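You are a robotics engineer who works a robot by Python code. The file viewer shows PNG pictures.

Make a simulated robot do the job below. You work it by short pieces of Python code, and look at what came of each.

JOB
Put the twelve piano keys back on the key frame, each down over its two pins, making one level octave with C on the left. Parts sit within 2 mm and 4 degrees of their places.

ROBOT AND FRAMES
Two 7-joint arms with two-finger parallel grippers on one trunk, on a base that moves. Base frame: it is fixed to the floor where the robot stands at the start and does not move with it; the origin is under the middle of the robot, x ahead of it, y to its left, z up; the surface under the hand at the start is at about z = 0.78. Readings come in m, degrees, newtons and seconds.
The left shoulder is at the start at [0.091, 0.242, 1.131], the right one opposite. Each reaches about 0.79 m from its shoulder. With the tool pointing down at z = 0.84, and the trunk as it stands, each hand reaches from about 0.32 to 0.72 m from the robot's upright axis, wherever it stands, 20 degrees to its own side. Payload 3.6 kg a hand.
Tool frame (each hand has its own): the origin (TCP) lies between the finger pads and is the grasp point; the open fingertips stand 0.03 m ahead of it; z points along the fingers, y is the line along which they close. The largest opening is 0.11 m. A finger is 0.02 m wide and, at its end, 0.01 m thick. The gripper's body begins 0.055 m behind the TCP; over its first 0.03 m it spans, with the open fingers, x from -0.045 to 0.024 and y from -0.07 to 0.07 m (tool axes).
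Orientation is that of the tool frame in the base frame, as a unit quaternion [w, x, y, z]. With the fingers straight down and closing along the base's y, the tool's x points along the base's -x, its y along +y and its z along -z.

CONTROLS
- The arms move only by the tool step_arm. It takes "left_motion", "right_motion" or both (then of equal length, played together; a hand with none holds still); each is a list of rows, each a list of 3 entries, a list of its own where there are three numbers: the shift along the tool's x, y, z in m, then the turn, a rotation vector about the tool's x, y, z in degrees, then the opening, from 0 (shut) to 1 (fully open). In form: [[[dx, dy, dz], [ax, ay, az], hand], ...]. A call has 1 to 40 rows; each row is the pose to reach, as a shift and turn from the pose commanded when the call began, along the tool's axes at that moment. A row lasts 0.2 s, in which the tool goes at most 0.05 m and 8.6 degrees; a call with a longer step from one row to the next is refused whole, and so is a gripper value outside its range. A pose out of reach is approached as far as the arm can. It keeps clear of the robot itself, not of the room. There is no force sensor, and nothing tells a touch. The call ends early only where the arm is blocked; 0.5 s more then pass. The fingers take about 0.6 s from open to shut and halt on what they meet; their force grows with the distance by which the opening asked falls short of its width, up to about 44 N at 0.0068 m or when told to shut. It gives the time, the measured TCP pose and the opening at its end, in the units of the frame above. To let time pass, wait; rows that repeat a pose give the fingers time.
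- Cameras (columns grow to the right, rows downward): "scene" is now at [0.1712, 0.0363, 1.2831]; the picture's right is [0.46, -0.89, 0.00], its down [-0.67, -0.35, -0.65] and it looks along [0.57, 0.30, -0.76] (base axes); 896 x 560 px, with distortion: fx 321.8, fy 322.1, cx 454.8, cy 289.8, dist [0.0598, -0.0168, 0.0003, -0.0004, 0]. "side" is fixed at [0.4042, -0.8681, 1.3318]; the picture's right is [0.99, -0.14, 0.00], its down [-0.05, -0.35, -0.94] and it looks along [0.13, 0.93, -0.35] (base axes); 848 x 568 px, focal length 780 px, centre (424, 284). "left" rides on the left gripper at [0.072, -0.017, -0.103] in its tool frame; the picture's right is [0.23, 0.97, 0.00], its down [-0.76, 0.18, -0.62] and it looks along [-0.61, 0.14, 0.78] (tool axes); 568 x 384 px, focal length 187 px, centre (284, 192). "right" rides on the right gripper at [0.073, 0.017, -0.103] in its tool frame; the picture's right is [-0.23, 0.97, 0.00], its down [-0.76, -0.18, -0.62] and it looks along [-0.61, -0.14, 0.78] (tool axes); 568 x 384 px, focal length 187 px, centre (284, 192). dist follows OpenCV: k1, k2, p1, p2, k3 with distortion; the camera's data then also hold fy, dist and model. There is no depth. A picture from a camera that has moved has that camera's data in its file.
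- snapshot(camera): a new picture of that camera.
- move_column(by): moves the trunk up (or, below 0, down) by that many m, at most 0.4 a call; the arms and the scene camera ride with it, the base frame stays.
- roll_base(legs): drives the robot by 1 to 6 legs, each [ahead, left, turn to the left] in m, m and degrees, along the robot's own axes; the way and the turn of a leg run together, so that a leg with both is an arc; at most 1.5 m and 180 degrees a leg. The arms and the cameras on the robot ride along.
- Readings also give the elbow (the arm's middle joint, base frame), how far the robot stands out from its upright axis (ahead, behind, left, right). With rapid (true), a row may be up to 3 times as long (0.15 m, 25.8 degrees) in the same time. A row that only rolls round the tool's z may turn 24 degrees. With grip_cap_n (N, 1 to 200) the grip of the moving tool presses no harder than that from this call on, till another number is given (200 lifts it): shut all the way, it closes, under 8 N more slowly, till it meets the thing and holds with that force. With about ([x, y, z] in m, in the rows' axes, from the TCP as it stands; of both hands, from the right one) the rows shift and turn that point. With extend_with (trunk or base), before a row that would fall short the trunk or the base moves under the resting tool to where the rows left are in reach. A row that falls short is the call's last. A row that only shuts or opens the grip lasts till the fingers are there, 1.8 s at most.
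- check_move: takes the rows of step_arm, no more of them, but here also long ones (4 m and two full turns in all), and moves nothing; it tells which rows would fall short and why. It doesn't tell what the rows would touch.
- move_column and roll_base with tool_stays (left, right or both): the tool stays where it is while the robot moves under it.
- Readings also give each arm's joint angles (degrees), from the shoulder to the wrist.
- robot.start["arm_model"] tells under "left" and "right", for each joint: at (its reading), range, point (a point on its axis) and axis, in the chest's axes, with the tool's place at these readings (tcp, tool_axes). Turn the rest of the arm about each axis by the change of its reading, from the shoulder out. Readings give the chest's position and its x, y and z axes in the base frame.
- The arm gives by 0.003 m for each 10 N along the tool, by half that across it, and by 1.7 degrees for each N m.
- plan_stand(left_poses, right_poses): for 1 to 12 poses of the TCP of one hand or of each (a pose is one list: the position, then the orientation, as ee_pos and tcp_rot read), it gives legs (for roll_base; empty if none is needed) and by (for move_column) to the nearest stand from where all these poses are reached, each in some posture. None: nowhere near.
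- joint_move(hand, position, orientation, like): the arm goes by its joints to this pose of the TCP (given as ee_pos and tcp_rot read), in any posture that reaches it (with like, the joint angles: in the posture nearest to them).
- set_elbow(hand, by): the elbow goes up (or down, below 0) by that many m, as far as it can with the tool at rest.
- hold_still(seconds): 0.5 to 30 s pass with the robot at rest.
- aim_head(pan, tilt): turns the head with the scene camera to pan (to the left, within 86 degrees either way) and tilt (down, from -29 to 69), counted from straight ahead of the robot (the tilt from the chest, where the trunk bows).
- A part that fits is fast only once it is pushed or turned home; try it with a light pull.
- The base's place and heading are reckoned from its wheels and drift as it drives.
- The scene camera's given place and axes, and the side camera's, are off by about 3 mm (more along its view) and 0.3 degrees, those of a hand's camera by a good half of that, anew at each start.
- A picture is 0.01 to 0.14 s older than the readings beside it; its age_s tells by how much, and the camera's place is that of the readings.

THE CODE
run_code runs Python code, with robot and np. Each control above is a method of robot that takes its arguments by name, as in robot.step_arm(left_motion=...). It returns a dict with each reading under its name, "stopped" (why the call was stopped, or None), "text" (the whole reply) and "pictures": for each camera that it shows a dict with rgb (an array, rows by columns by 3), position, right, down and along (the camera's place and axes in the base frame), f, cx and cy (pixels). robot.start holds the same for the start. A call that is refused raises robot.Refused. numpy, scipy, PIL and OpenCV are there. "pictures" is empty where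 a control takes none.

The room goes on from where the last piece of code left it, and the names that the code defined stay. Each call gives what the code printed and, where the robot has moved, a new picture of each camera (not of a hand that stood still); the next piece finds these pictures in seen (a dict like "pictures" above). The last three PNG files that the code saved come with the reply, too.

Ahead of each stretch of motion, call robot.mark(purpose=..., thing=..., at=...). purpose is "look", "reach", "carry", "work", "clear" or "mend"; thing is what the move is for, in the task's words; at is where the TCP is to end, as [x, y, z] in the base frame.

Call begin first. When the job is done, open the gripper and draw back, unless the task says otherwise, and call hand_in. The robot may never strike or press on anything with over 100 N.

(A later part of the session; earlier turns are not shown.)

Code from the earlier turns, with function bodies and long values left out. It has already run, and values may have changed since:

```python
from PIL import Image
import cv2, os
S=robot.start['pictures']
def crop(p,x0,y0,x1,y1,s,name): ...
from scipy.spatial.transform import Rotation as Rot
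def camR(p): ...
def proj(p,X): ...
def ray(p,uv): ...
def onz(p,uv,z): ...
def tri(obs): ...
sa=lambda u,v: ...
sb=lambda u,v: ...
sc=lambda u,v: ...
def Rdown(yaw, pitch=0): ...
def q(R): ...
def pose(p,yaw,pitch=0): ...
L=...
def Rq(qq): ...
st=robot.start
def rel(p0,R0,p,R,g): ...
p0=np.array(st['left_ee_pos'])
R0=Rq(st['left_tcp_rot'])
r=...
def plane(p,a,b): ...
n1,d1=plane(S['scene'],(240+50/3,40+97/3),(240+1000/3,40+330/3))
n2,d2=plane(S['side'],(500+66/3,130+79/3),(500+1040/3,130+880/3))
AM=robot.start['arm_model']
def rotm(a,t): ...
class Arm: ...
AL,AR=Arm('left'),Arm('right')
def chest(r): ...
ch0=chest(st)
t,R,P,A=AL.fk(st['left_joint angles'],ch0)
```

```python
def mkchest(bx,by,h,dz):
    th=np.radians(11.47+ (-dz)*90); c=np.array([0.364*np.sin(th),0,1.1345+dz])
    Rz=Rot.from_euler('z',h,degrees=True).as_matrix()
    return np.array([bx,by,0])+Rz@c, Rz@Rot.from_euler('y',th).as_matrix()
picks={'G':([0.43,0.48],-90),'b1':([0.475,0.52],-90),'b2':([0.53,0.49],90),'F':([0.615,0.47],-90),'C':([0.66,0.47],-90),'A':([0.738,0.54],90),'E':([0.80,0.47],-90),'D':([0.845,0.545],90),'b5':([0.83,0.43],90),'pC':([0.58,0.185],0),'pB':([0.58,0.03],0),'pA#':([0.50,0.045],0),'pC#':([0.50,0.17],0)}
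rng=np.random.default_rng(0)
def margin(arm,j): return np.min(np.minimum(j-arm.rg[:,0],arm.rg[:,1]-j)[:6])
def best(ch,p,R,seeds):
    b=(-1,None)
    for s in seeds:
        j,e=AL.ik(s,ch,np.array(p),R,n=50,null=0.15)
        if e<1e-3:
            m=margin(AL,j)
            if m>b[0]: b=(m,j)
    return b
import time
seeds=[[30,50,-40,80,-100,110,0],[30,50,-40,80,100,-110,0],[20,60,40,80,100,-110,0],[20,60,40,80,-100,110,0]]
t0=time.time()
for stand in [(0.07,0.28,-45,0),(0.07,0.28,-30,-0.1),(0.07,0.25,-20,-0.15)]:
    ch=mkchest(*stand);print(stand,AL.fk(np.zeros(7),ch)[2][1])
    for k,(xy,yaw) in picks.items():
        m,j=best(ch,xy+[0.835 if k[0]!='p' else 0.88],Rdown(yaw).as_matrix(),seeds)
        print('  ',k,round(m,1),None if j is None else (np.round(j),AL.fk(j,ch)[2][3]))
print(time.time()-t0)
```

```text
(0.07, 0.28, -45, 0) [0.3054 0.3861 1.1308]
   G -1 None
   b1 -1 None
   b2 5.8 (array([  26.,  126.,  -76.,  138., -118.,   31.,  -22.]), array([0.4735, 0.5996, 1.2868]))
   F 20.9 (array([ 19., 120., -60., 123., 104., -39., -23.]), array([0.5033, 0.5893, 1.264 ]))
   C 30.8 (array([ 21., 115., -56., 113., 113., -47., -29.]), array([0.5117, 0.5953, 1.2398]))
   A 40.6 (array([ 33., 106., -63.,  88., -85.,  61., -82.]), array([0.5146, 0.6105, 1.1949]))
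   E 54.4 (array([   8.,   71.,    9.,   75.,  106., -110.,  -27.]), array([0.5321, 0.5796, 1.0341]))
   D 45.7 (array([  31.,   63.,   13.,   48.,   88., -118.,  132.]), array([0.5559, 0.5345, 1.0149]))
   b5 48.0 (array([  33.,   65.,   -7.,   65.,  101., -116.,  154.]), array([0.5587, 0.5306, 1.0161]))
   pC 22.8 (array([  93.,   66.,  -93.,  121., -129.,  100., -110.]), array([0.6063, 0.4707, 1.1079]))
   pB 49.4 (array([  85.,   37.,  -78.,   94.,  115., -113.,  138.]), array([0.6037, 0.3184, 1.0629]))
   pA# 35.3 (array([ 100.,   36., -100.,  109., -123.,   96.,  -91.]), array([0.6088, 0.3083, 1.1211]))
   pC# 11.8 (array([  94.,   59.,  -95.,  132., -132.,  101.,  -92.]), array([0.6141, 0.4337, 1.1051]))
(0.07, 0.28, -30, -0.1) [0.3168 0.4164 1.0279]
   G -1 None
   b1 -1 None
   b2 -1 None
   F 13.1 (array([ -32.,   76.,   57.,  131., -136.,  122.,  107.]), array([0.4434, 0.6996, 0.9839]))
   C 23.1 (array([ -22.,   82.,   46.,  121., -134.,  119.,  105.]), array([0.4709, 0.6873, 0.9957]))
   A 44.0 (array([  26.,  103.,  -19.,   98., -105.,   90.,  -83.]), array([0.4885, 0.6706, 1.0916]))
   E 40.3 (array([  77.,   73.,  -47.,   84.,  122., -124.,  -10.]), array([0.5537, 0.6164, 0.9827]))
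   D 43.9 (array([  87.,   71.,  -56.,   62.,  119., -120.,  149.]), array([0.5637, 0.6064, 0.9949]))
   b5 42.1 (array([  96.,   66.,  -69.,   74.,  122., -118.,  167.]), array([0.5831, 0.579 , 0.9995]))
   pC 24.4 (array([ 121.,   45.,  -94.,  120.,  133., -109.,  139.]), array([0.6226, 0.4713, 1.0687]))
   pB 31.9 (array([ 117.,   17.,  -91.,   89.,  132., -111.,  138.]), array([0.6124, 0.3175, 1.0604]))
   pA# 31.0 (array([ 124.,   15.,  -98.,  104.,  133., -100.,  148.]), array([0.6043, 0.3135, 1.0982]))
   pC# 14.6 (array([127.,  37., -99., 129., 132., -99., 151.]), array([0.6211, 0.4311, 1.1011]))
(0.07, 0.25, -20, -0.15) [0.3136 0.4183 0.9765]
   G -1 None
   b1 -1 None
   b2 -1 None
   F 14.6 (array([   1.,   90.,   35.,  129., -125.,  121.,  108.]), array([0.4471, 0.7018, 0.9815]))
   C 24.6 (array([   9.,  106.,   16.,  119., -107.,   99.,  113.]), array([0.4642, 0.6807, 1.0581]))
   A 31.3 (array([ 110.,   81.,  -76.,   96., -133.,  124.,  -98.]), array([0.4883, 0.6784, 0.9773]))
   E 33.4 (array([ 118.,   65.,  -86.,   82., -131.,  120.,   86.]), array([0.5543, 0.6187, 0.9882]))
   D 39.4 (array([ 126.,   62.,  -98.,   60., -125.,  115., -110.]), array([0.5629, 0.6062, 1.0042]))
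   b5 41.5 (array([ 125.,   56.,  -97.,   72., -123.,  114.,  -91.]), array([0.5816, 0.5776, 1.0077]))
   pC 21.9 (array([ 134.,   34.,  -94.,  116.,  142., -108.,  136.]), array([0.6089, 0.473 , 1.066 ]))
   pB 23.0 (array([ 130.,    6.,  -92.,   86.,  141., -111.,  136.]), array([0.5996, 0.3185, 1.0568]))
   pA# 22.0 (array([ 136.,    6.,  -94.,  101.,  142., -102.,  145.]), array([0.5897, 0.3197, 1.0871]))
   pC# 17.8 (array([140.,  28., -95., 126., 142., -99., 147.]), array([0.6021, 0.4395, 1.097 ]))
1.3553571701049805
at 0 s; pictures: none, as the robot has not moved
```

```python
pr=np.array(st['right_ee_pos']);Rr=Rq(st['right_tcp_rot'])
for tgt,yaw in [([0.2,-0.52,0.9],-45),([0.2,-0.52,0.9],0),([0.22,-0.5,0.95],-60)]:
    r=robot.check_move(right_motion=[rel(pr,Rr,[0.36,-0.3,1.0],Rdown(yaw/2),1),rel(pr,Rr,tgt,Rdown(yaw),1)]);print(r['text'])
seq=[([0.43,0.48,0.89],-90),([0.43,0.48,0.83],-90),([0.43,0.48,0.92],-90),([0.55,0.3,0.94],-45),([0.58,0.09,0.92],0),([0.58,0.09,0.87],0),([0.58,0.09,0.93],0),([0.615,0.47,0.89],-90),([0.615,0.47,0.83],-90)]
r=robot.check_move(left_motion=[rel(p0,R0,p,Rdown(y),0.3) for p,y in seq]);print(r['text'])
for p,y in seq:
    for sd in [[30,50,-40,80,120,-110,0]]:
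        j,e=AL.ik(sd,ch0,np.array(p),Rdown(y).as_matrix(),n=60,null=0.15);print(p,y,np.round(j),round(e,4),AL.fk(j,ch0)[2][3])
# table edge
for uv in [(289,330),(278,435),(267,566),(294,268)]: print(onz(S['side'],uv,0.78))
```

```text
every row is in reach
every row is in reach
every row is in reach
every row is in reach
[0.43, 0.48, 0.89] -90 [  43.   80.  -34.  104.  117. -110.  -36.] 0.0 [0.1482 0.5467 1.084 ]
[0.43, 0.48, 0.83] -90 [  33.   76.  -31.  101.  107. -102.  -41.] 0.0 [0.1489 0.5405 1.0547]
[0.43, 0.48, 0.92] -90 [  49.   81.  -36.  104.  122. -115.  -33.] 0.0 [0.1489 0.548  1.0952]
[0.55, 0.3, 0.94] -45 [  93.   50.  -78.   91.  124. -118.   35.] 0.0 [0.3121 0.4629 1.1036]
[0.58, 0.09, 0.92] 0 [  94.   18.  -82.   75.  120. -115.   94.] 0.0 [0.3948 0.312  1.0956]
[0.58, 0.09, 0.87] 0 [  86.   17.  -78.   73.  111. -113.   91.] 0.0 [0.3886 0.3071 1.0558]
[0.58, 0.09, 0.93] 0 [  96.   18.  -83.   75.  121. -115.   94.] 0.0 [0.3955 0.3125 1.1036]
[0.615, 0.47, 0.89] -90 [  79.   41.  -46.   47.  100. -121.  -51.] 0.0 [0.3291 0.4314 1.0545]
[0.615, 0.47, 0.83] -90 [  73.   37.  -40.   42.   89. -113.  -59.] 0.0 [0.3307 0.4155 1.0267]
[0.3452 0.3976 0.78  ]
[0.3378 0.0513 0.78  ]
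[ 0.3352 -0.2036  0.78  ]
[0.3489 0.7262 0.78  ]
at 0 s; pictures: scene, side
```

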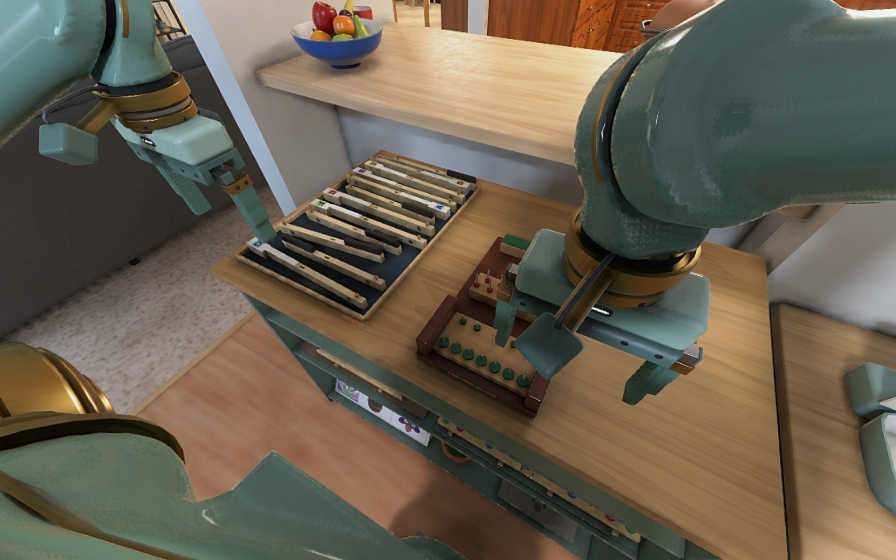

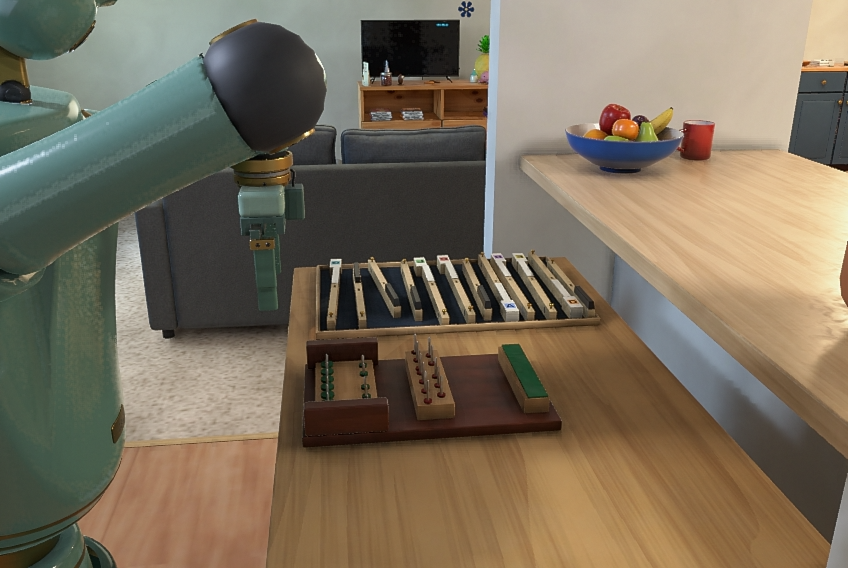

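```python
from scipy.spatial.transform import Slerp
from scipy.interpolate import CubicSpline, PchipInterpolator
import pickle
CMD={'left':(np.array(st['left_ee_pos'],float),Rq(st['left_tcp_rot']),1.0),'right':(np.array(st['right_ee_pos'],float),Rq(st['right_tcp_rot']),1.0)}
LOG=[]
def path(h,wps,v=0.04,w=7.0,n=None,nmin=2):
    """smooth path through waypoints [(p,R,g)], eased at both ends"""
    p0,R0,g0=CMD[h]
    Ps=np.array([p0]+[np.array(a[0],float) for a in wps]);Rs=[R0]+[a[1] for a in wps];Gs=np.array([g0]+[a[2] for a in wps])
    rv=np.array([(R0.inv()*r).as_rotvec() for r in Rs])
    d=[max(np.linalg.norm(Ps[i+1]-Ps[i])/v,np.degrees((Rs[i].inv()*Rs[i+1]).magnitude())/w,0.3) for i in range(len(wps))]
    s=np.r_[0,np.cumsum(d)]
    fp=PchipInterpolator(s,Ps);fr=PchipInterpolator(s,rv);fg=PchipInterpolator(s,Gs)
    N=n or max(nmin,int(np.ceil(s[-1]*1.15)))
    while True:
        t=np.arange(1,N+1)/N;a=0.25
        e=np.where(t<a,t*t/(2*a*(1-a)),np.where(t>1-a,1-(1-t)**2/(2*a*(1-a)),(t-a/2)/(1-a)))*s[-1]
        out=[(fp(x),R0*Rot.from_rotvec(fr(x)),float(np.clip(fg(x),0,1))) for x in e]
        pp=[(p0,R0,g0)]+out
        ok=all(np.linalg.norm(pp[i+1][0]-pp[i][0])<min(0.049,v*1.25) and np.degrees((pp[i][1].inv()*pp[i+1][1]).magnitude())<8.4 for i in range(N))
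        if ok or n: return out
        N+=1
def rows(h,poses):
    p0,R0,_=CMD[h];return [rel(p0,R0,p,R,g) for p,R,g in poses]
def run(left=None,right=None,**kw):
    global last
    a={}
    if left: a['left_motion']=rows('left',left)
    if right: a['right_motion']=rows('right',right)
    r=robot.step_arm(**a,**kw)
    if left: CMD['left']=left[-1]
    if right: CMD['right']=right[-1]
    last=r;LOG.append({k:v for k,v in r.items() if k!='pictures'})
    if r['stopped']: print('STOPPED',r['text'])
    p=np.array(r['left_ee_pos']);R=Rq(r['left_tcp_rot'])
    print('t',r['time_s'],'L',p,'err mm',np.round((p-CMD['left'][0])*1e3,1),'deg',np.round((R*CMD['left'][1].inv()).as_rotvec(degrees=True),2),'w',r['left_width'],'j',r['left_joint angles'])
    return r
PICS={}
def keep(name,cams=('left','scene','side')):
    d={}
    for c in cams:
        r=robot.snapshot(camera=c);p=dict(r['pictures'][c]);p['cam']=c
        p['tp']=np.array(last['left_ee_pos']);p['tR']=Rq(last['left_tcp_rot']);p['w']=last['left_width'];d[c]=p
    PICS[name]=d;return d
Lp=path('left',[([0.4346,0.5622,0.90],Rdown(-93.5),0.24)])
Rp=path('right',[([0.33,-0.3,1.02],Rdown(-20),1.0),([0.2,-0.52,0.9],Rdown(-45),1.0)])
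N=max(len(Lp),len(Rp));print(len(Lp),len(Rp))
Lp=path('left',[([0.4346,0.5622,0.90],Rdown(-93.5),0.24)],n=N)
Rp=path('right',[([0.33,-0.3,1.02],Rdown(-20),1.0),([0.2,-0.52,0.9],Rdown(-45),1.0)],n=N)
print(robot.check_move(left_motion=rows('left',Lp),right_motion=rows('right',Rp))['text'])
robot.mark(purpose='reach',thing='G key',at=[0.4346,0.5622,0.90])
r=run(Lp,Rp);print(r['text'],r['pictures'].keys())
d=keep('G_hover');print({k:v for k,v in d['left'].items() if k!='rgb'})
crop(d['left'],134,0,434,280,4,'a.png');crop(d['scene'],400,220,600,430,5,'b.png')
```

```text
16 18
every row is in reach
t 4.1 L [0.4347 0.5617 0.9012] err mm [ 0.1 -0.5  1.2] deg [0.   0.16 0.01] w 0.026 j [-28.1, 101.0, 22.6, 88.2, 124.9, -87.2, -65.5]
time_s: 4.1
left_ee_pos: [0.4347, 0.5617, 0.9012]
left_tcp_rot: [-0.001, 0.728, 0.685, -0.001]
left_width: 0.026
left_joint angles: [-28.1, 101.0, 22.6, 88.2, 124.9, -87.2, -65.5]
left_elbow: [0.1542, 0.5467, 1.1714]
right_ee_pos: [0.2012, -0.5201, 0.8986]
right_tcp_rot: [0.001, 0.382, 0.924, -0.001]
right_width: 0.1099
right_joint angles: [132.1, 135.3, -110.6, 131.0, 123.9, -133.1, 91.4]
right_elbow: [-0.0777, -0.4812, 1.0188]
left joints allow a turn about the tool's z of: [110.0, -270.0]
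right joints allow a turn about the tool's z of: [90.0, -280.0]
trunk travel left (down, up): [-0.248, 0.515]
robot x, y, heading: [0.0021, -0.0024, 0.2]
stands out: [0.492, 0.27, 0.663, 0.58]
chest position: [0.0711, 0.0005, 1.1345]
chest axes: [[0.9802, 0.0, -0.1978], [0.0, 1.0, 0.0], [0.1978, 0.0, 0.9802]]
head pan, tilt: [27.7, 49.5] dict_keys([])
{'position': array([0.4214, 0.6356, 1.0031]), 'right': array([ 0.9859,  0.1673, -0.004 ]), 'down': array([ 0.1332, -0.7702,  0.6237]), 'along': array([ 0.1013, -0.6155, -0.7816]), 'f': 186.9, 'cx': 284.0, 'cy': 192.0, 'age_s': 0.028, 'cam': 'left', 'tp': array([0.4347, 0.5617, 0.9012]), 'tR': Rotation.from_matrix(array([[ 0.0608,  0.9981, -0.0028],
                            [ 0.9981, -0.0608,  0.0001],
                            [-0.0001, -0.0028, -1.    ]])), 'w': 0.026}
at 4 s; pictures: scene, right, left, side, a.png, b.png
```

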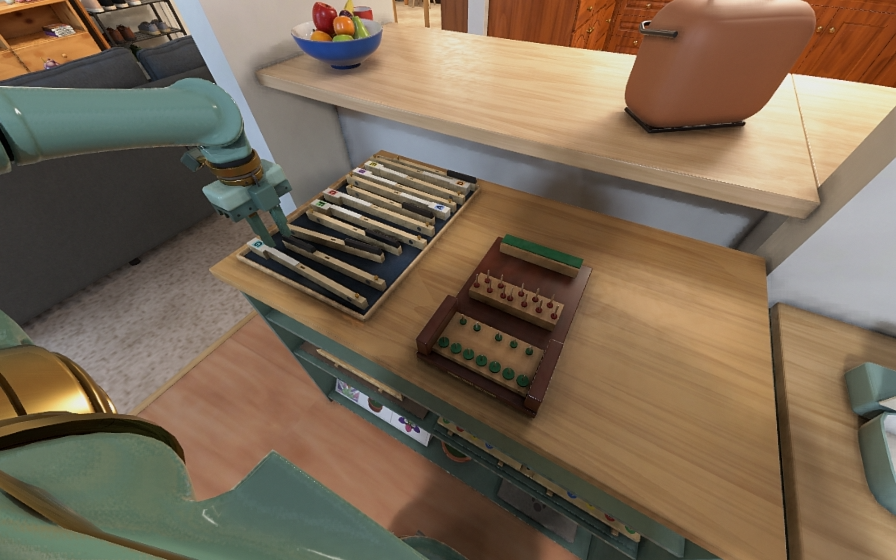

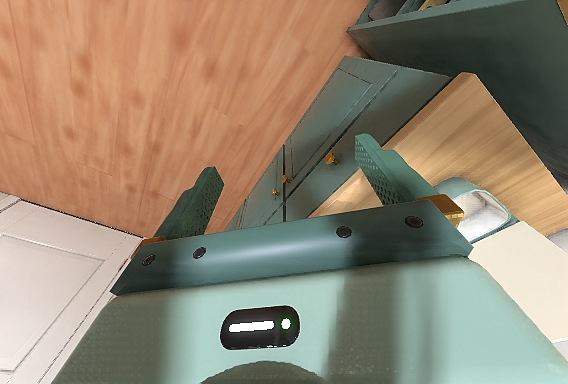

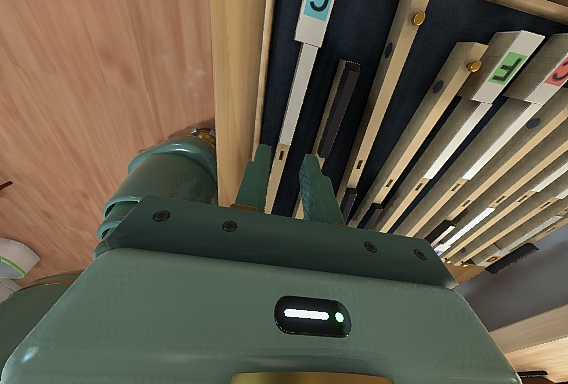

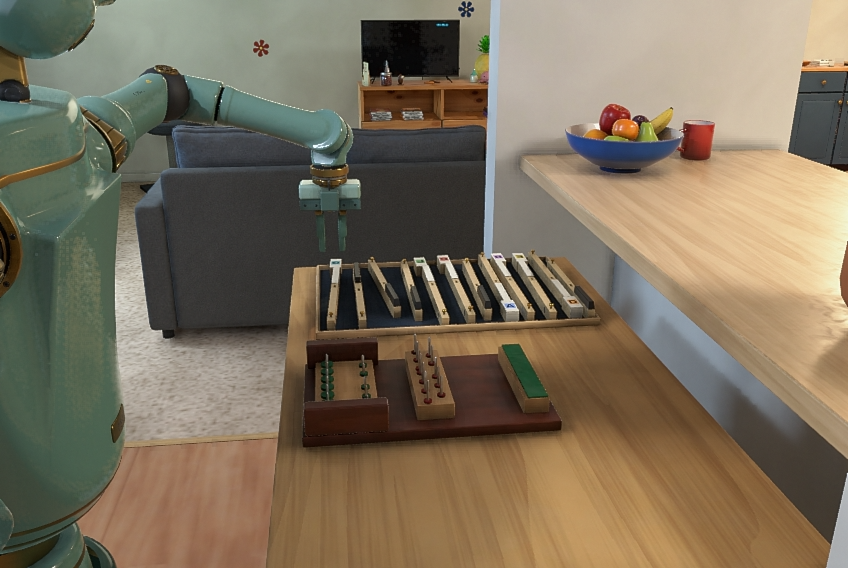

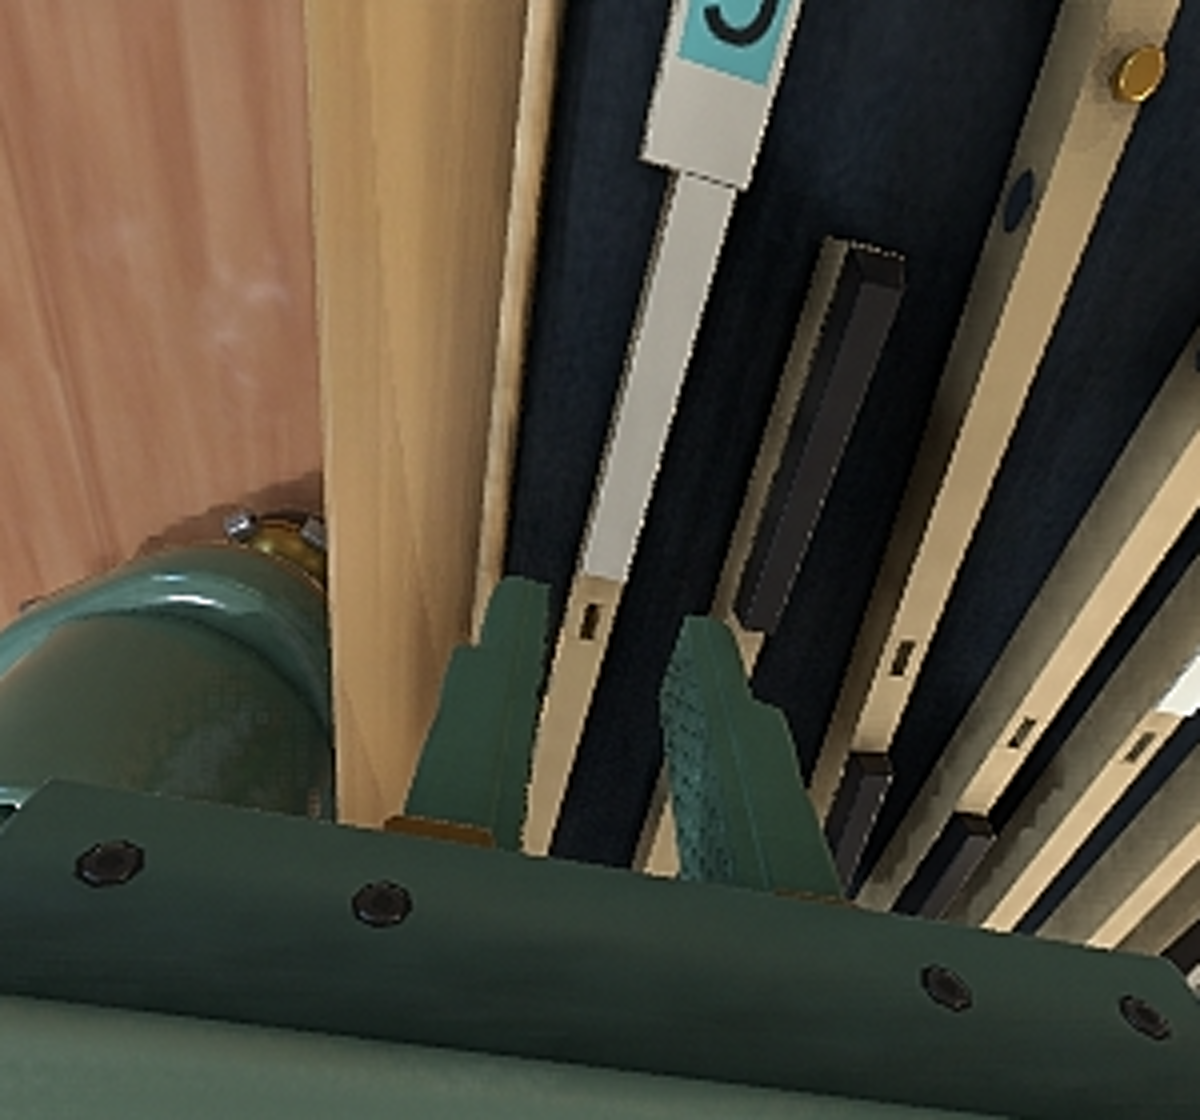

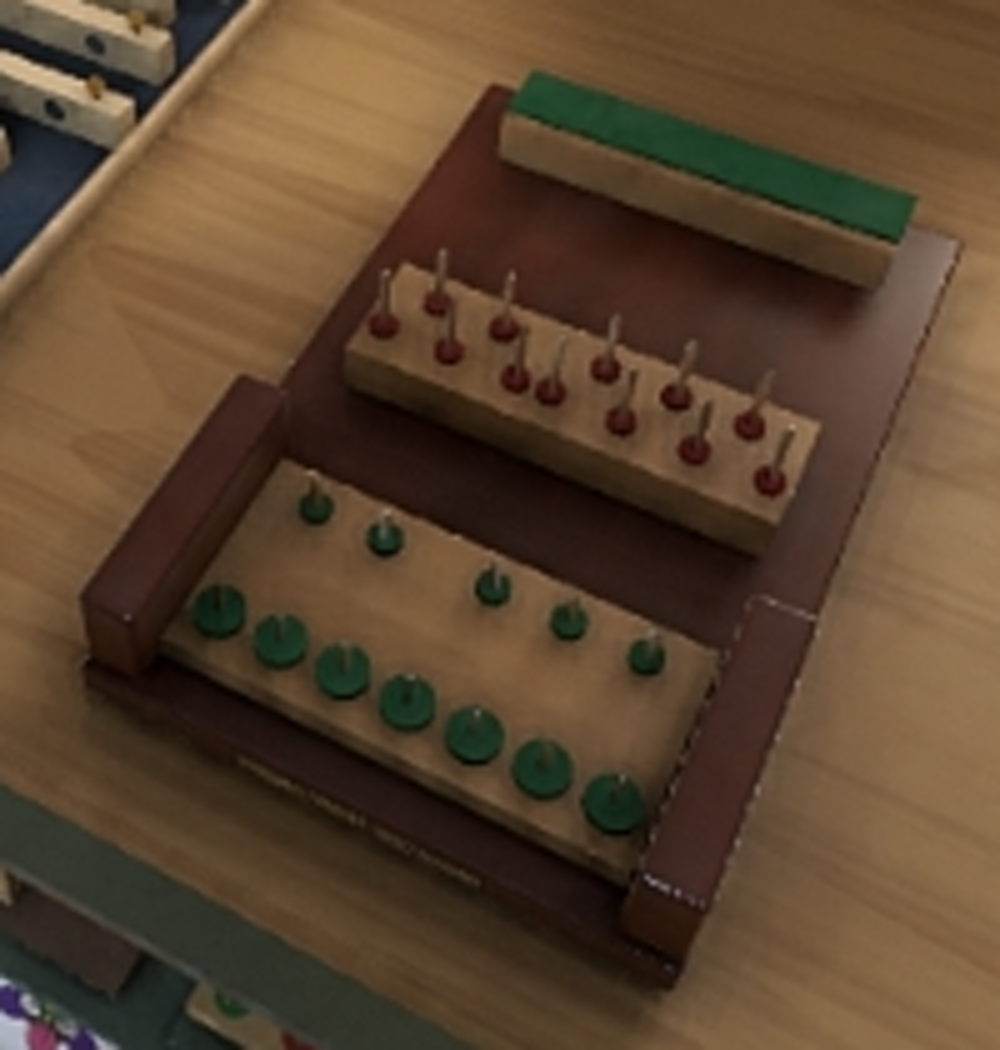

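```python
PICS['start']={}
for c in ['left','right','scene','side']:
    p=dict(S[c]);p['cam']=c;PICS['start'][c]=p
for n,d in PICS.items():
    for c,p in d.items(): p['name']=n+'_'+c
PAR={};PRI={}
def addp(k,v,s=None):
    PAR[k]=float(v)
    if s: PRI[k]=(float(v),s)
for c,(sp,sr) in {'scene':(0.003,0.3),'side':(0.003,0.3),'left':(0.0017,0.17),'right':(0.0017,0.17)}.items():
    for i in range(3): addp(f'{c}.t{i}',0,sp*(1.5 if i==2 else 1)); addp(f'{c}.r{i}',0,np.radians(sr))
def regpic(p,sp=0.0004,sr=0.06):
    if p['cam']!='side' and p['name']+'.t0' not in PAR:
        for i in range(3): addp(f"{p['name']}.t{i}",0,sp);addp(f"{p['name']}.r{i}",0,np.radians(sr))
def ccam(p,P=None):
    P=P or PAR;c=p['cam'];n=p['name']
    t=np.array([P[f'{c}.t{i}']+P.get(f'{n}.t{i}',0) for i in range(3)]);r=np.array([P[f'{c}.r{i}']+P.get(f'{n}.r{i}',0) for i in range(3)])
    if 'R0' not in p: p['R0']=camR(p)
    R0=p['R0'];R=cv2.Rodrigues(r)[0]@R0
    o={k:p[k] for k in ('f','cx','cy','fy','dist') if k in p};o.update(position=p['position']+R0.T@t,right=R[0],down=R[1],along=R[2],Rm=R,rgb=p['rgb'])
    return o
_camR=camR
def camR(p): return p['Rm'] if 'Rm' in p else _camR(p)
NAMES=['C','C#','D','D#','E','F','F#','G','G#','A','A#','B'];WH=['C','D','E','F','G','A','B'];BL=['C#','D#','F#','G#','A#']
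for k,v in dict(fx=0.54,fy=0.105,fyaw=0,P=0.025,Q=0.0145,uFW=-0.13,uFB=-0.078,uBB=0.02,zF=0.816,zB=0.828,zFT=0.834,zBT=0.857).items(): addp(k,v)
def F2W(P,X):
    X=np.atleast_2d(X);c,s=np.cos(P['fyaw']),np.sin(P['fyaw'])
    return np.c_[P['fx']+c*X[:,0]-s*X[:,1],P['fy']+s*X[:,0]+c*X[:,1],X[:,2]]
def vbal(P,k): return (5.5-NAMES.index(k))*P['Q']
def pinuv(P,k,which):
    if which=='b': return (0 if k in WH else P['uBB'],vbal(P,k))
    return (P['uFW'],(3-WH.index(k))*P['P']) if k in WH else (P['uFB'],vbal(P,k))
def pinpt(P,k,which,tip=False):
    z=P[('zB' if which=='b' else 'zF')+('T' if tip else '')]
    return F2W(P,np.array([*pinuv(P,k,which),z]))[0]
man={('G_hover','scene',400,220,5):dict(f=dict(zip(WH+BL,[(218,610),(280,641),(342,671),(407,702),(474,735),(543,769),(614,804),(315,507),(385,538),(493,588),(568,622),(647,657)])),
  b=dict(zip(WH+BL,[(383,324),(449,351),(516,378),(551,391),(621,421),(694,450),(770,481),(437,303),(504,328),(606,369),(677,397),(749,426)])),
  bt={'C':(385,270),'C#':(443,250),'D#':(512,271),'F#':(616,314),'G#':(693,341),'B':(791,426),'A':(709,399)},ft={'B':(623,776),'G':(478,711),'D#':(388,512),'A#':(655,630)}),
 ('start','left',0,40,6):dict(f={'B':(105,253),'A':(212,278),'G':(317,302),'F':(420,326),'E':(519,350),'D':(615,374),'A#':(257,467),'G#':(367,490),'F#':(473,513),'D#':(629,547),'C#':(730,569)},
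  b={'B':(309,713),'A':(407,733),'G':(501,751),'F':(594,768),'E':(640,776),'D':(730,794),'C':(818,810),'A#':(385,775),'G#':(479,793),'D#':(707,835),'C#':(795,850)},
  bt={'B':(207,767),'A':(312,784),'A#':(295,826),'G#':(396,843),'F#':(494,863),'D#':(636,887)},ft={'B':(28,266),'A':(145,292),'G':(256,319),'A#':(194,488)}),
 ('start','right',270,70,6):dict(f={'B':(233,388),'A':(314,372),'G':(395,355),'F':(480,338),'E':(565,321),'D':(652,303),'C':(742,286),'A#':(281,540),'G#':(368,523),'F#':(456,507),'C#':(686,462)},
  b={'B':(271,752),'A':(348,741),'G':(426,729),'F':(506,716),'E':(546,710),'A#':(314,789),'G#':(389,776),'F#':(465,765),'D#':(584,745)},bt={'A#':(327,845),'G#':(407,836),'F#':(490,826),'D#':(616,805)},ft={}),
 ('start','side',290,235,4):dict(f={'C':(148,516),'D':(149,546),'E':(149,576),'F':(150,606),'G':(151,638),'C#':(291,520),'D#':(295,554),'F#':(301,607),'G#':(305,643)},
  b=dict(zip(WH+BL,[(497,467),(505,498),(514,533),(519,550),(528,586),(539,623),(551,662),(555,480),(565,512),(580,565),(591,601),(604,638)])),bt={'C':(501,395),'C#':(557,407),'B':(553,578),'A#':(603,560)},ft={'C':(147,475),'C#':(291,479)})}
GROUPS={}
for (n,c,x0,y0,s),dd in man.items():
    p=PICS[n][c];regpic(p)
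    items=[(k,w[0],len(w)==2) for w in dd for k in dd[w]];uv=np.array([(x0+dd[w][k][0]/s,y0+dd[w][k][1]/s) for w in dd for k in dd[w]])
    GROUPS['man_'+p['name']]=(lambda P,p=p,items=items,uv=uv:(proj(ccam(p,P),[pinpt(P,*i) for i in items])-uv).ravel()/0.4)
class Track(dict):
    def __init__(s,d): super().__init__(d);s.used=set()
    def __getitem__(s,k): s.used.add(k);return dict.__getitem__(s,k)
    def get(s,k,d=None):
        if k in s: return s[k]
        return d
def solve(groups=None,free=None,iters=6,verbose=True):
    global COV
    G={k:GROUPS[k] for k in (groups or GROUPS)};dep={}
    for k,g in G.items(): T=Track(PAR);g(T);dep[k]=T.used
    names=sorted(set().union(*dep.values()))
    if free is not None: names=[n for n in names if free(n)]
    ix={n:i for i,n in enumerate(names)}
    for it in range(iters):
        H=np.zeros((len(names),)*2);b=np.zeros(len(names));stats={}
        for k,g in G.items():
            r=g(PAR);ns=[n for n in dep[k] if n in ix]
            if len(r)==0 or not ns: continue
            J=np.zeros((len(r),len(ns)))
            for i,n in enumerate(ns):
                o=PAR[n];PAR[n]=o+1e-6;J[:,i]=(g(PAR)-r)/1e-6;PAR[n]=o
            w=1/(1+(r/1.5)**2) if it>0 or iters<3 else 1/np.sqrt(1+(r/3)**2);ii=[ix[n] for n in ns]
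            H[np.ix_(ii,ii)]+=J.T@(J*w[:,None]);b[ii]+=J.T@(w*r);stats[k]=(len(r),round(float(np.median(np.abs(r))),2))
        for n,i in ix.items():
            if n in PRI: H[i,i]+=1/PRI[n][1]**2;b[i]+=(PAR[n]-PRI[n][0])/PRI[n][1]**2
            else: H[i,i]+=1/0.05**2
        d=-np.linalg.solve(H,b)
        for n,i in ix.items(): PAR[n]+=d[i]
    COV=dict(zip(names,np.sqrt(np.diag(np.linalg.inv(H)))))
    if verbose: print(stats)
def show(f):
    print('  '.join(f"{n}={PAR[n]*1e3:.2f}({COV.get(n,0)*1e3:.2f})" for n in PAR if f(n)))
solve();show(lambda n:'.' not in n);show(lambda n:n.split('.')[0] in('scene','side','left','right'))
```

```text
{'man_G_hover_scene': (70, 0.22), 'man_start_left': (64, 0.3), 'man_start_right': (48, 0.18), 'man_start_side': (54, 0.38)}
fx=542.32(1.80)  fy=117.91(1.34)  fyaw=-16.40(2.11)  P=23.57(0.11)  Q=13.71(0.05)  uFW=-132.47(0.52)  uFB=-79.61(0.37)  uBB=20.07(0.23)  zF=812.11(2.07)  zB=822.78(2.06)  zFT=829.06(2.05)  zBT=853.48(1.98)
scene.t0=-2.04(1.96)  scene.r0=2.95(3.34)  scene.t1=-0.45(2.02)  scene.r1=7.66(3.29)  scene.t2=0.24(2.02)  scene.r2=-0.14(2.65)  side.t0=0.29(2.43)  side.r0=-0.01(2.07)  side.t1=-1.91(2.34)  side.r1=-2.91(2.20)  side.t2=-3.52(3.83)  side.r2=3.41(2.79)  left.t0=-1.09(1.52)  left.r0=1.11(2.29)  left.t1=-0.10(1.35)  left.r1=1.65(2.32)  left.t2=0.36(1.77)  left.r2=-0.57(2.16)  right.t0=0.63(1.34)  right.r0=-0.11(2.56)  right.t1=-0.63(1.33)  right.r1=-0.22(2.56)  right.t2=0.70(1.71)  right.r2=0.95(2.32)
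at 4 s; pictures: none, as the robot has not moved
```

```python
L=PICS['G_hover']['left'];regpic(L)
cl=ccam(L);csc=ccam(PICS['G_hover']['scene']);csd=ccam(PICS['start']['side']);cl0=ccam(PICS['start']['left'])
la=lambda u,v:(134+u/4,v/4)
lc=lambda u,v:(210+u/6,100+v/6)
for k,o in {'Ghole':[(cl,la(591,621)),(csc,sa(412,686)),(csd,sb(179,204)),(cl0,lc(603,349))],'b2hole':[(cl,la(902,658)),(csc,sa(565,545)),(csd,sb(375,192)),(cl0,lc(537,565))],'Fhole':[(cl,la(1139,745)),(csc,sa(728,444)),(csd,sb(569,196))],
  'b2cap':[(cl,la(1140,73)),(csc,sa(321,457)),(csd,sb(328,93))]}.items(): print(k,*tri(o))
z=tri([(cl,la(591,621)),(csc,sa(412,686)),(csd,sb(179,204)),(cl0,lc(603,349))])[0][2]
for k,uv in {'headL':(642,157),'headR':(748,189),'tailL':(679,171),'tailR':(737,186),'endL':(581,573),'endR':(627,581),'h0':(589,603),'h1':(600,605),'h2':(582,638),'h3':(593,640)}.items(): print(k,onz(cl,la(*uv),z))
crop(L,260,0,380,180,7,'a.png');crop(L,380,0,568,200,6,'b.png');crop(PICS['G_hover']['side'],290,150,400,340,6,'c.png')
```

```text
Ghole [0.4339 0.5336 0.8075] [array([0. , 0.6]), array([0.3, 0.2]), array([-0.3,  0.2]), array([0.5, 0.4])]
b2hole [0.5282 0.5374 0.808 ] [array([0.8, 0.7]), array([0.1, 0.6]), array([-0.2,  0. ]), array([0.3, 0.3])]
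Fhole [0.6198 0.5196 0.8075] [array([2.1, 0.8]), array([-0.1,  0.6]), array([-0.5,  0.3])]
b2cap [0.5159 0.6653 0.8168] [array([2.4, 0.1]), array([-0. ,  0.8]), array([-0.1, -0.3])]
headL [0.4274 0.6385 0.8075]
headR [0.45   0.6372 0.8075]
tailL [0.4353 0.6376 0.8075]
tailR [0.4477 0.6373 0.8075]
endL [0.4287 0.5483 0.8075]
endR [0.4417 0.5482 0.8075]
h0 [0.4323 0.5398 0.8075]
h1 [0.4354 0.5397 0.8075]
h2 [0.432  0.5284 0.8075]
h3 [0.4353 0.5283 0.8075]
at 4 s; pictures: a.png, b.png, c.png
```

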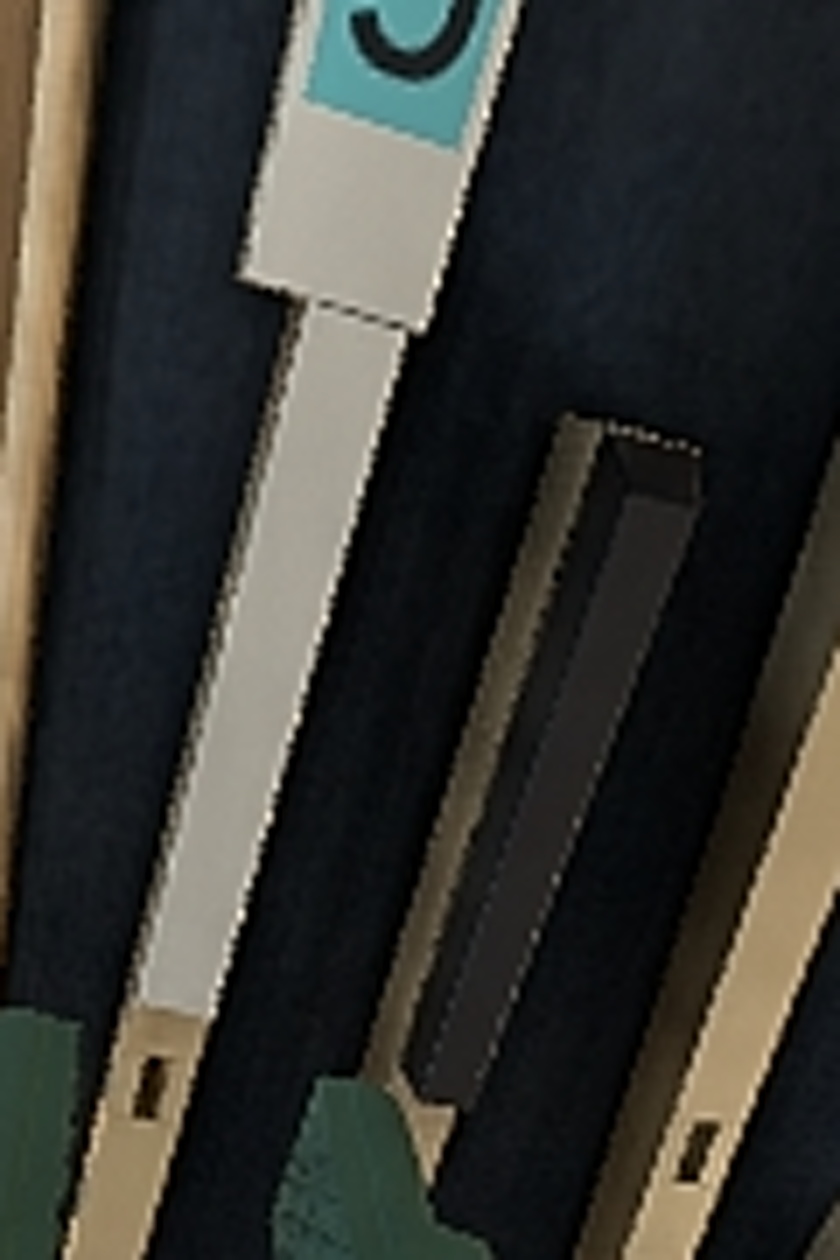

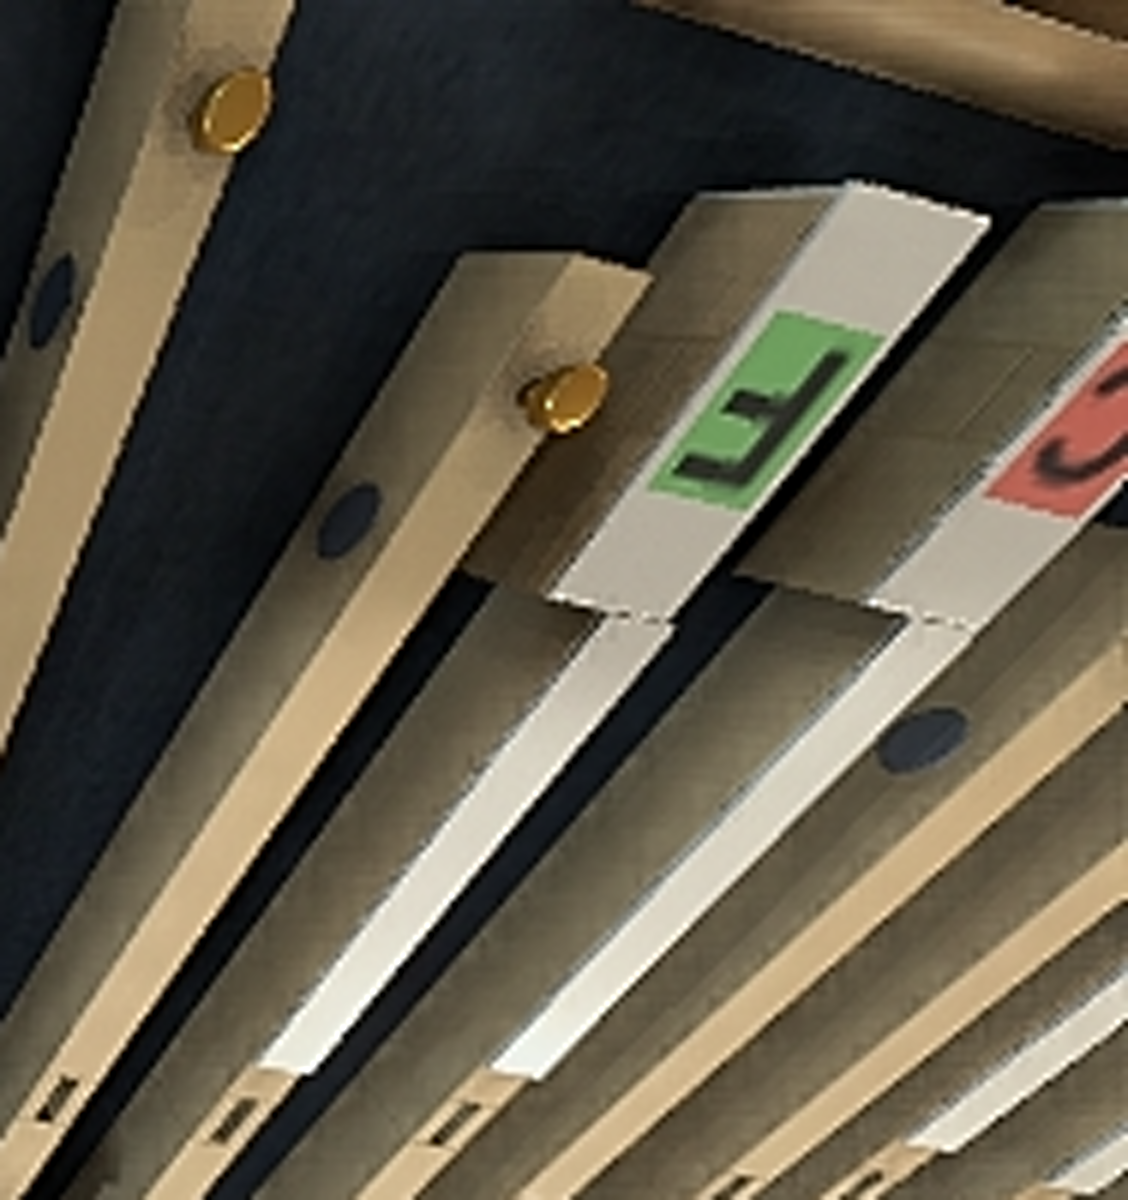

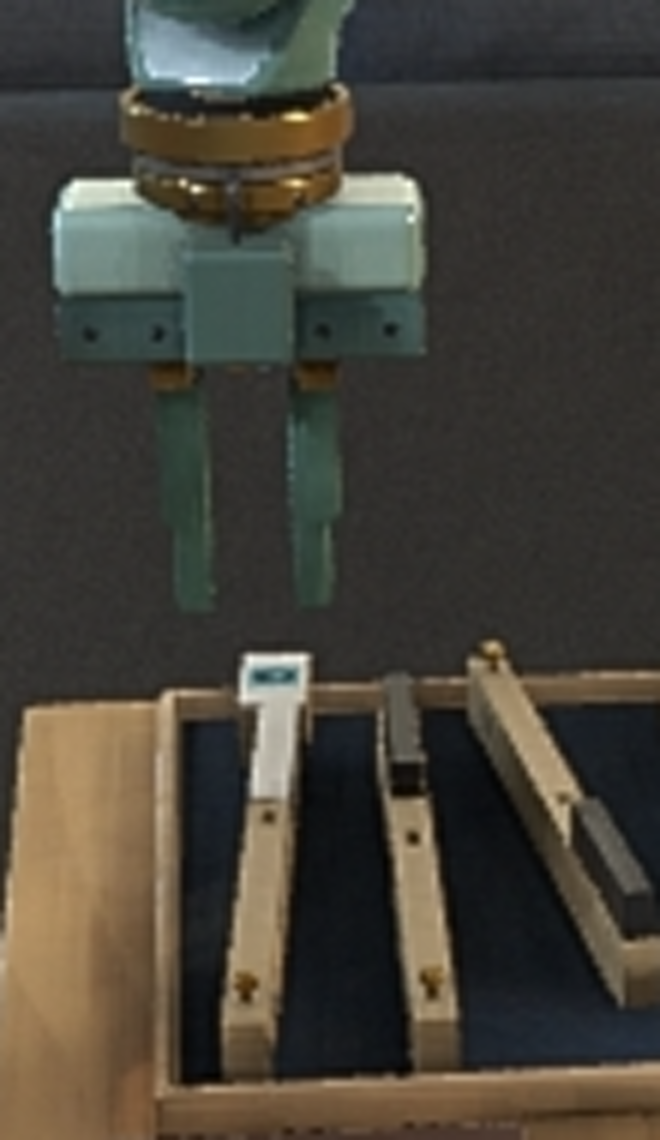

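```python
from scipy.ndimage import map_coordinates, gaussian_filter
for k,(v,s) in dict(H=(0.022,0.003),tw=(0.002,0.001),wT=(0.0124,0.001),wH=(0.0225,0.001),uF=(-0.155,0.005),uN=(-0.104,0.005),uW=(-0.014,0.005),uT=(0.168,0.01),sl=(0.011,0.003),sw=(0.0036,0.001),
   bF=(-0.121,0.005),bW=(-0.029,0.005),bT=(0.148,0.01),bH=(0.012,0.003),bw=(0.0095,0.002),bS=(0.006,0.003),wB=(0.0124,0.001),zT=(0.785,0.005),uL=(-0.129,0.005),lL=(0.02,0.003),wL=(0.018,0.003)).items(): addp(k,v,s)
for c in ['scene','side','left','right']: addp(c+'.bloom',0,0.3)
def hoff(k): return (3-WH.index(k))*0.0235-(5.5-NAMES.index(k))*0.0235*7/12
def key_geo(P,k):
    """edges [(a,b,tag)] and boxes in key coordinates"""
    H=P['H'];E=[];sl,sw=P['sl']/2,P['sw']/2
    def rect(u0,u1,v0,v1,z,tag,which='lrfb'):
        if 'l' in which:E.append(((u0,v1,z),(u1,v1,z),tag))
        if 'r' in which:E.append(((u0,v0,z),(u1,v0,z),tag))
        if 'f' in which:E.append(((u0,v0,z),(u0,v1,z),tag))
        if 'b' in which:E.append(((u1,v0,z),(u1,v1,z),tag))
    rect(-sl,sl,-sw,sw,H,'slot')
    if k in WH:
        w=P['wT']/2;o=hoff(k);h=P['wH']/2;T=H+P['tw']
        rect(P['uW'],P['uT'],-w,w,H,'top','lrb');rect(P['uN'],P['uW'],-w,w,T,'top','lrb');rect(P['uF'],P['uN'],o-h,o+h,T,'top','lrf')
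        if o+h-w>0.003:E.append(((P['uN'],w,T),(P['uN'],o+h,T),'top'))
        if o-h+w<-0.003:E.append(((P['uN'],o-h,T),(P['uN'],-w,T),'top'))
        rect(P['uL']-P['lL']/2,P['uL']+P['lL']/2,o-P['wL']/2,o+P['wL']/2,T,'label')
        rect(P['uN'],P['uT'],-w,w,0,'bot','lrb');rect(P['uF'],P['uN'],o-h,o+h,0,'bot','lrf')
        for s in(-1,1):E.append(((P['uT'],s*w,0),(P['uT'],s*w,H),'vert'));E.append(((P['uF'],o+s*h,0),(P['uF'],o+s*h,T),'vert'))
        B=[((P['uW'],-w,0),(P['uT'],w,H)),((P['uN'],-w,0),(P['uW'],w,T)),((P['uF'],o-h,0),(P['uN'],o+h,T))]
    else:
        w=P['wB']/2;b=P['bw']/2;T=H+P['bH']
        rect(P['bW'],P['bT'],-w,w,H,'top','lrb');rect(P['bF'],P['bW'],-w,w,H,'seam','lrf');rect(P['bF']+P['bS'],P['bW'],-b,b,T,'btop');rect(P['bF'],P['bT'],-w,w,0,'bot')
        for s in(-1,1):E.append(((P['bT'],s*w,0),(P['bT'],s*w,H),'vert'));E.append(((P['bF'],s*w,0),(P['bF'],s*w,H),'vert'))
        B=[((P['bF'],-w,0),(P['bT'],w,H)),((P['bF']+P['bS'],-b,H),(P['bW'],b,T))]
    return np.array([e[0] for e in E],float),np.array([e[1] for e in E],float),[e[2] for e in E],B
def rz(a): c,s=np.cos(a),np.sin(a);return np.array([[c,-s,0],[s,c,0],[0,0,1.]])
def traypose(k): return lambda P:(np.array([P[k+':x'],P[k+':y'],P['zT']]),rz(P[k+':a']))
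def occluded(C,X,boxes):
    occ=np.zeros(len(X),bool)
    for (t,R),(lo,hi) in boxes:
        c=(C-t)@R;x=(X-t)@R;d=x-c;lo=np.array(lo)+0.0003;hi=np.array(hi)-0.0003
        with np.errstate(all='ignore'): t0=(lo-c)/d;t1=(hi-c)/d
        a=np.nanmax(np.minimum(t0,t1),1);b=np.nanmin(np.maximum(t0,t1),1)
        occ|=(a<b)&(a<1)&(b>0)
    return occ
def gripboxes(p):
    if 'tp' not in p: return []
    T=(p['tp'],p['tR'].as_matrix());w=p['w']/2
    B=[((-0.03,-0.068,-0.14),(0.027,0.068,-0.052))]
    for s in(-1,1):
        B+=[((-0.0125,min(s*(w-0.001),s*(w+0.013)),-0.06),(0.0125,max(s*(w-0.001),s*(w+0.013)),0.032)),((-0.015,min(s*w,s*(w+0.019)),-0.06),(0.015,max(s*w,s*(w+0.019)),0.005))]
    if p['cam']!='left': B+=[((0.045,-0.05,-0.135),(0.105,0.015,-0.08)),((-0.05,-0.05,-0.25),(0.05,0.05,-0.1))]
    return [(T,b) for b in B]
def search(p,uv,nn,rng=2.5,thr=9):
    if 'fl' not in p: p['fl']=gaussian_filter(p['rgb'].astype(float),(0.5,0.5,0))
    im=p['fl'];s=np.arange(-rng-0.75,rng+0.76,0.25);tt=np.c_[-nn[:,1],nn[:,0]]
    prof=0
    for a in(-1,0,1):
        q=uv[:,None,:]+s[None,:,None]*nn[:,None,:]+a*0.8*tt[:,None,:]-0.5
        prof=prof+np.stack([map_coordinates(im[...,c],[q[...,1],q[...,0]],order=1,mode='nearest') for c in range(3)],-1)/3
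    g=(prof[:,4:]-prof[:,:-4]);m=np.linalg.norm(g,axis=2);ss=s[2:-2]
    pk=np.zeros_like(m,bool);pk[:,1:-1]=(m[:,1:-1]>=m[:,:-2])&(m[:,1:-1]>m[:,2:])
    sc_=np.where(pk,m*np.exp(-0.5*(ss/(0.6*rng))**2),0);i=sc_.argmax(1).clip(1,len(ss)-2);r=np.arange(len(uv))
    a,b,c=m[r,i-1],m[r,i],m[r,i+1];off=ss[i]+0.25*np.clip(0.5*(a-c)/np.where(abs(a-2*b+c)>1e-9,a-2*b+c,-1),-1,1)
    return off,(sc_.max(1)>0)&(b>thr),np.sign(g[r,i].sum(1)),b
DBG={}
def add_key_edges(p,k,pose,boxes,tags=('top','slot','label','bot','vert','seam','btop'),rng=2.5,gname=None,mask=None,sig=0.5):
    c=ccam(p);A,B,T,_=key_geo(PAR,k);t,R=pose(PAR);ei=[];fr=[]
    a2=proj(c,A@R.T+t);b2=proj(c,B@R.T+t)
    for i in range(len(A)):
        if T[i] not in tags: continue
        ln=min(np.linalg.norm(a2[i]-b2[i]),400)
        if ln<3: continue
        n=max(1,int(ln/4));m=min(0.4,1.5/ln);ei+=[i]*n;fr+=list(m+(1-2*m)*(np.arange(n)+0.5)/n)
    gname=gname or f"{p['name']}:{k}";GROUPS.pop(gname,None);DBG.pop(gname,None)
    if not ei: return
    ei=np.array(ei);fr=np.array(fr)[:,None];X=(A[ei]*(1-fr)+B[ei]*fr)@R.T+t;D=(B[ei]-A[ei])@R.T
    uv=proj(c,X);tt=proj(c,X+1e-3*D)-uv;tt/=np.linalg.norm(tt,axis=1)[:,None];nn=np.c_[tt[:,1],-tt[:,0]]
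    Hh,Ww=p['rgb'].shape[:2]
    ok=((X-c['position'])@c['along']>0.03)&(uv[:,0]>3)&(uv[:,1]>3)&(uv[:,0]<Ww-3)&(uv[:,1]<Hh-3)&~occluded(c['position'],X,boxes+gripboxes(p))
    if mask: ok&=mask(uv)
    # drop pairs of near parallel edges that the picture can't part
    idx=np.where(ok)[0];dd=uv[idx][:,None]-uv[idx][None];dn=np.abs((dd*nn[idx][:,None]).sum(2));dt=np.abs((dd*tt[idx][:,None]).sum(2))
    clash=(dn<2.0)&(dt<3)&(np.abs(tt[idx]@tt[idx].T)>0.95)&(ei[idx][:,None]!=ei[idx][None])&(np.linalg.norm(X[idx][:,None]-X[idx][None],axis=2)>0.0085)
    isb=np.array([T[i]=='bot' for i in ei[idx]],bool);ok[idx[clash.any(1)&isb]]=False
    off,good,sg,mag=search(p,uv,nn,rng);ok&=good
    if ok.sum()<3: return
    ei,fr,nn,sg=ei[ok],fr[ok],nn[ok],sg[ok];meas=uv[ok]+off[ok,None]*nn
    sd=sig*np.array([{'bot':2,'vert':1.5,'btop':1.5,'seam':1.5}.get(T[i],1) for i in ei])
    def g(P):
        A,B,_,_=key_geo(P,k);t,R=pose(P)
        return (((proj(ccam(p,P),(A[ei]*(1-fr)+B[ei]*fr)@R.T+t)-meas)*nn).sum(1)-P[p['cam']+'.bloom']*sg)/sd
    GROUPS[gname]=g;DBG[gname]=(p['name'],meas)
def draw(p,items,x0,y0,x1,y1,s,name,boxes=None,pts=None,meas=False):
    im=cv2.resize(p['rgb'][y0:y1,x0:x1],None,fx=s,fy=s,interpolation=cv2.INTER_CUBIC).copy();c=ccam(p)
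    for k,pose in items:
        A,B,T,_=key_geo(PAR,k);t,R=pose(PAR)
        for a,b in zip(A,B):
            X=np.linspace(a,b,max(3,int(np.linalg.norm(a-b)/0.002)))@R.T+t
            X=X[(X-c['position'])@c['along']>0.03]
            if boxes is not None and len(X): X=X[~occluded(c['position'],X,boxes+gripboxes(p))]
            for u,v in (proj(c,X) if len(X) else []):
                if abs(u)<2000 and abs(v)<2000: cv2.circle(im,(int((u-x0)*s),int((v-y0)*s)),1,(255,0,255),-1)
    if meas:
        for n,m in DBG.values():
            if n==p['name']:
                for u,v in m: cv2.circle(im,(int((u-x0)*s),int((v-y0)*s)),1,(0,255,0),-1)
    if pts is not None:
        for u,v in proj(c,pts): cv2.drawMarker(im,(int((u-x0)*s),int((v-y0)*s)),(0,255,255),cv2.MARKER_CROSS,9,1)
    Image.fromarray(im).save(name)
init={'G':((412,686),(685,826)),'b1':((535,637),(780,738)),'b2':((565,545),(321,460)),'b3':((675,492),(457,400)),'F':((728,444),(993,535)),'C':((781,383),(1037,467)),'b4':((859,361),(655,273)),'A':((884,308),(652,221)),'B':((903,279),(1149,349)),'E':((955,239),(1193,315)),'D':((995,206),(772,128)),'b5':((1087,206),(889,138))}
for k,(h,cp) in init.items():
    a=onz(csc,sa(*h),0.8075);b=onz(csc,sa(*cp),0.8145);addp(k+':x',a[0],0.01);addp(k+':y',a[1],0.01);addp(k+':a',np.arctan2(*(b-a)[1::-1]),0.05)
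TRAY=list(init)
def keyboxes(items): return [(pose(PAR),b) for k,pose in items for b in key_geo(PAR,k)[3]]
def traybox():
    T=(np.zeros(3),np.eye(3));return [(T,((0.38,0.345,0.77),(0.91,0.357,0.7945)))]
p=PICS['start']['left'];p['tp']=np.array(st['left_ee_pos']);p['tR']=Rq(st['left_tcp_rot']);p['w']=0.11
items=[(k,traypose(k)) for k in TRAY]
draw(L,items,250,0,568,290,4,'a.png',keyboxes(items));draw(PICS['G_hover']['scene'],items,230,140,490,325,5,'b.png',keyboxes(items));draw(PICS['start']['side'],items,305,240,610,345,4,'c.png',keyboxes(items))
```

```text
at 4 s; pictures: a.png, b.png, c.png
```

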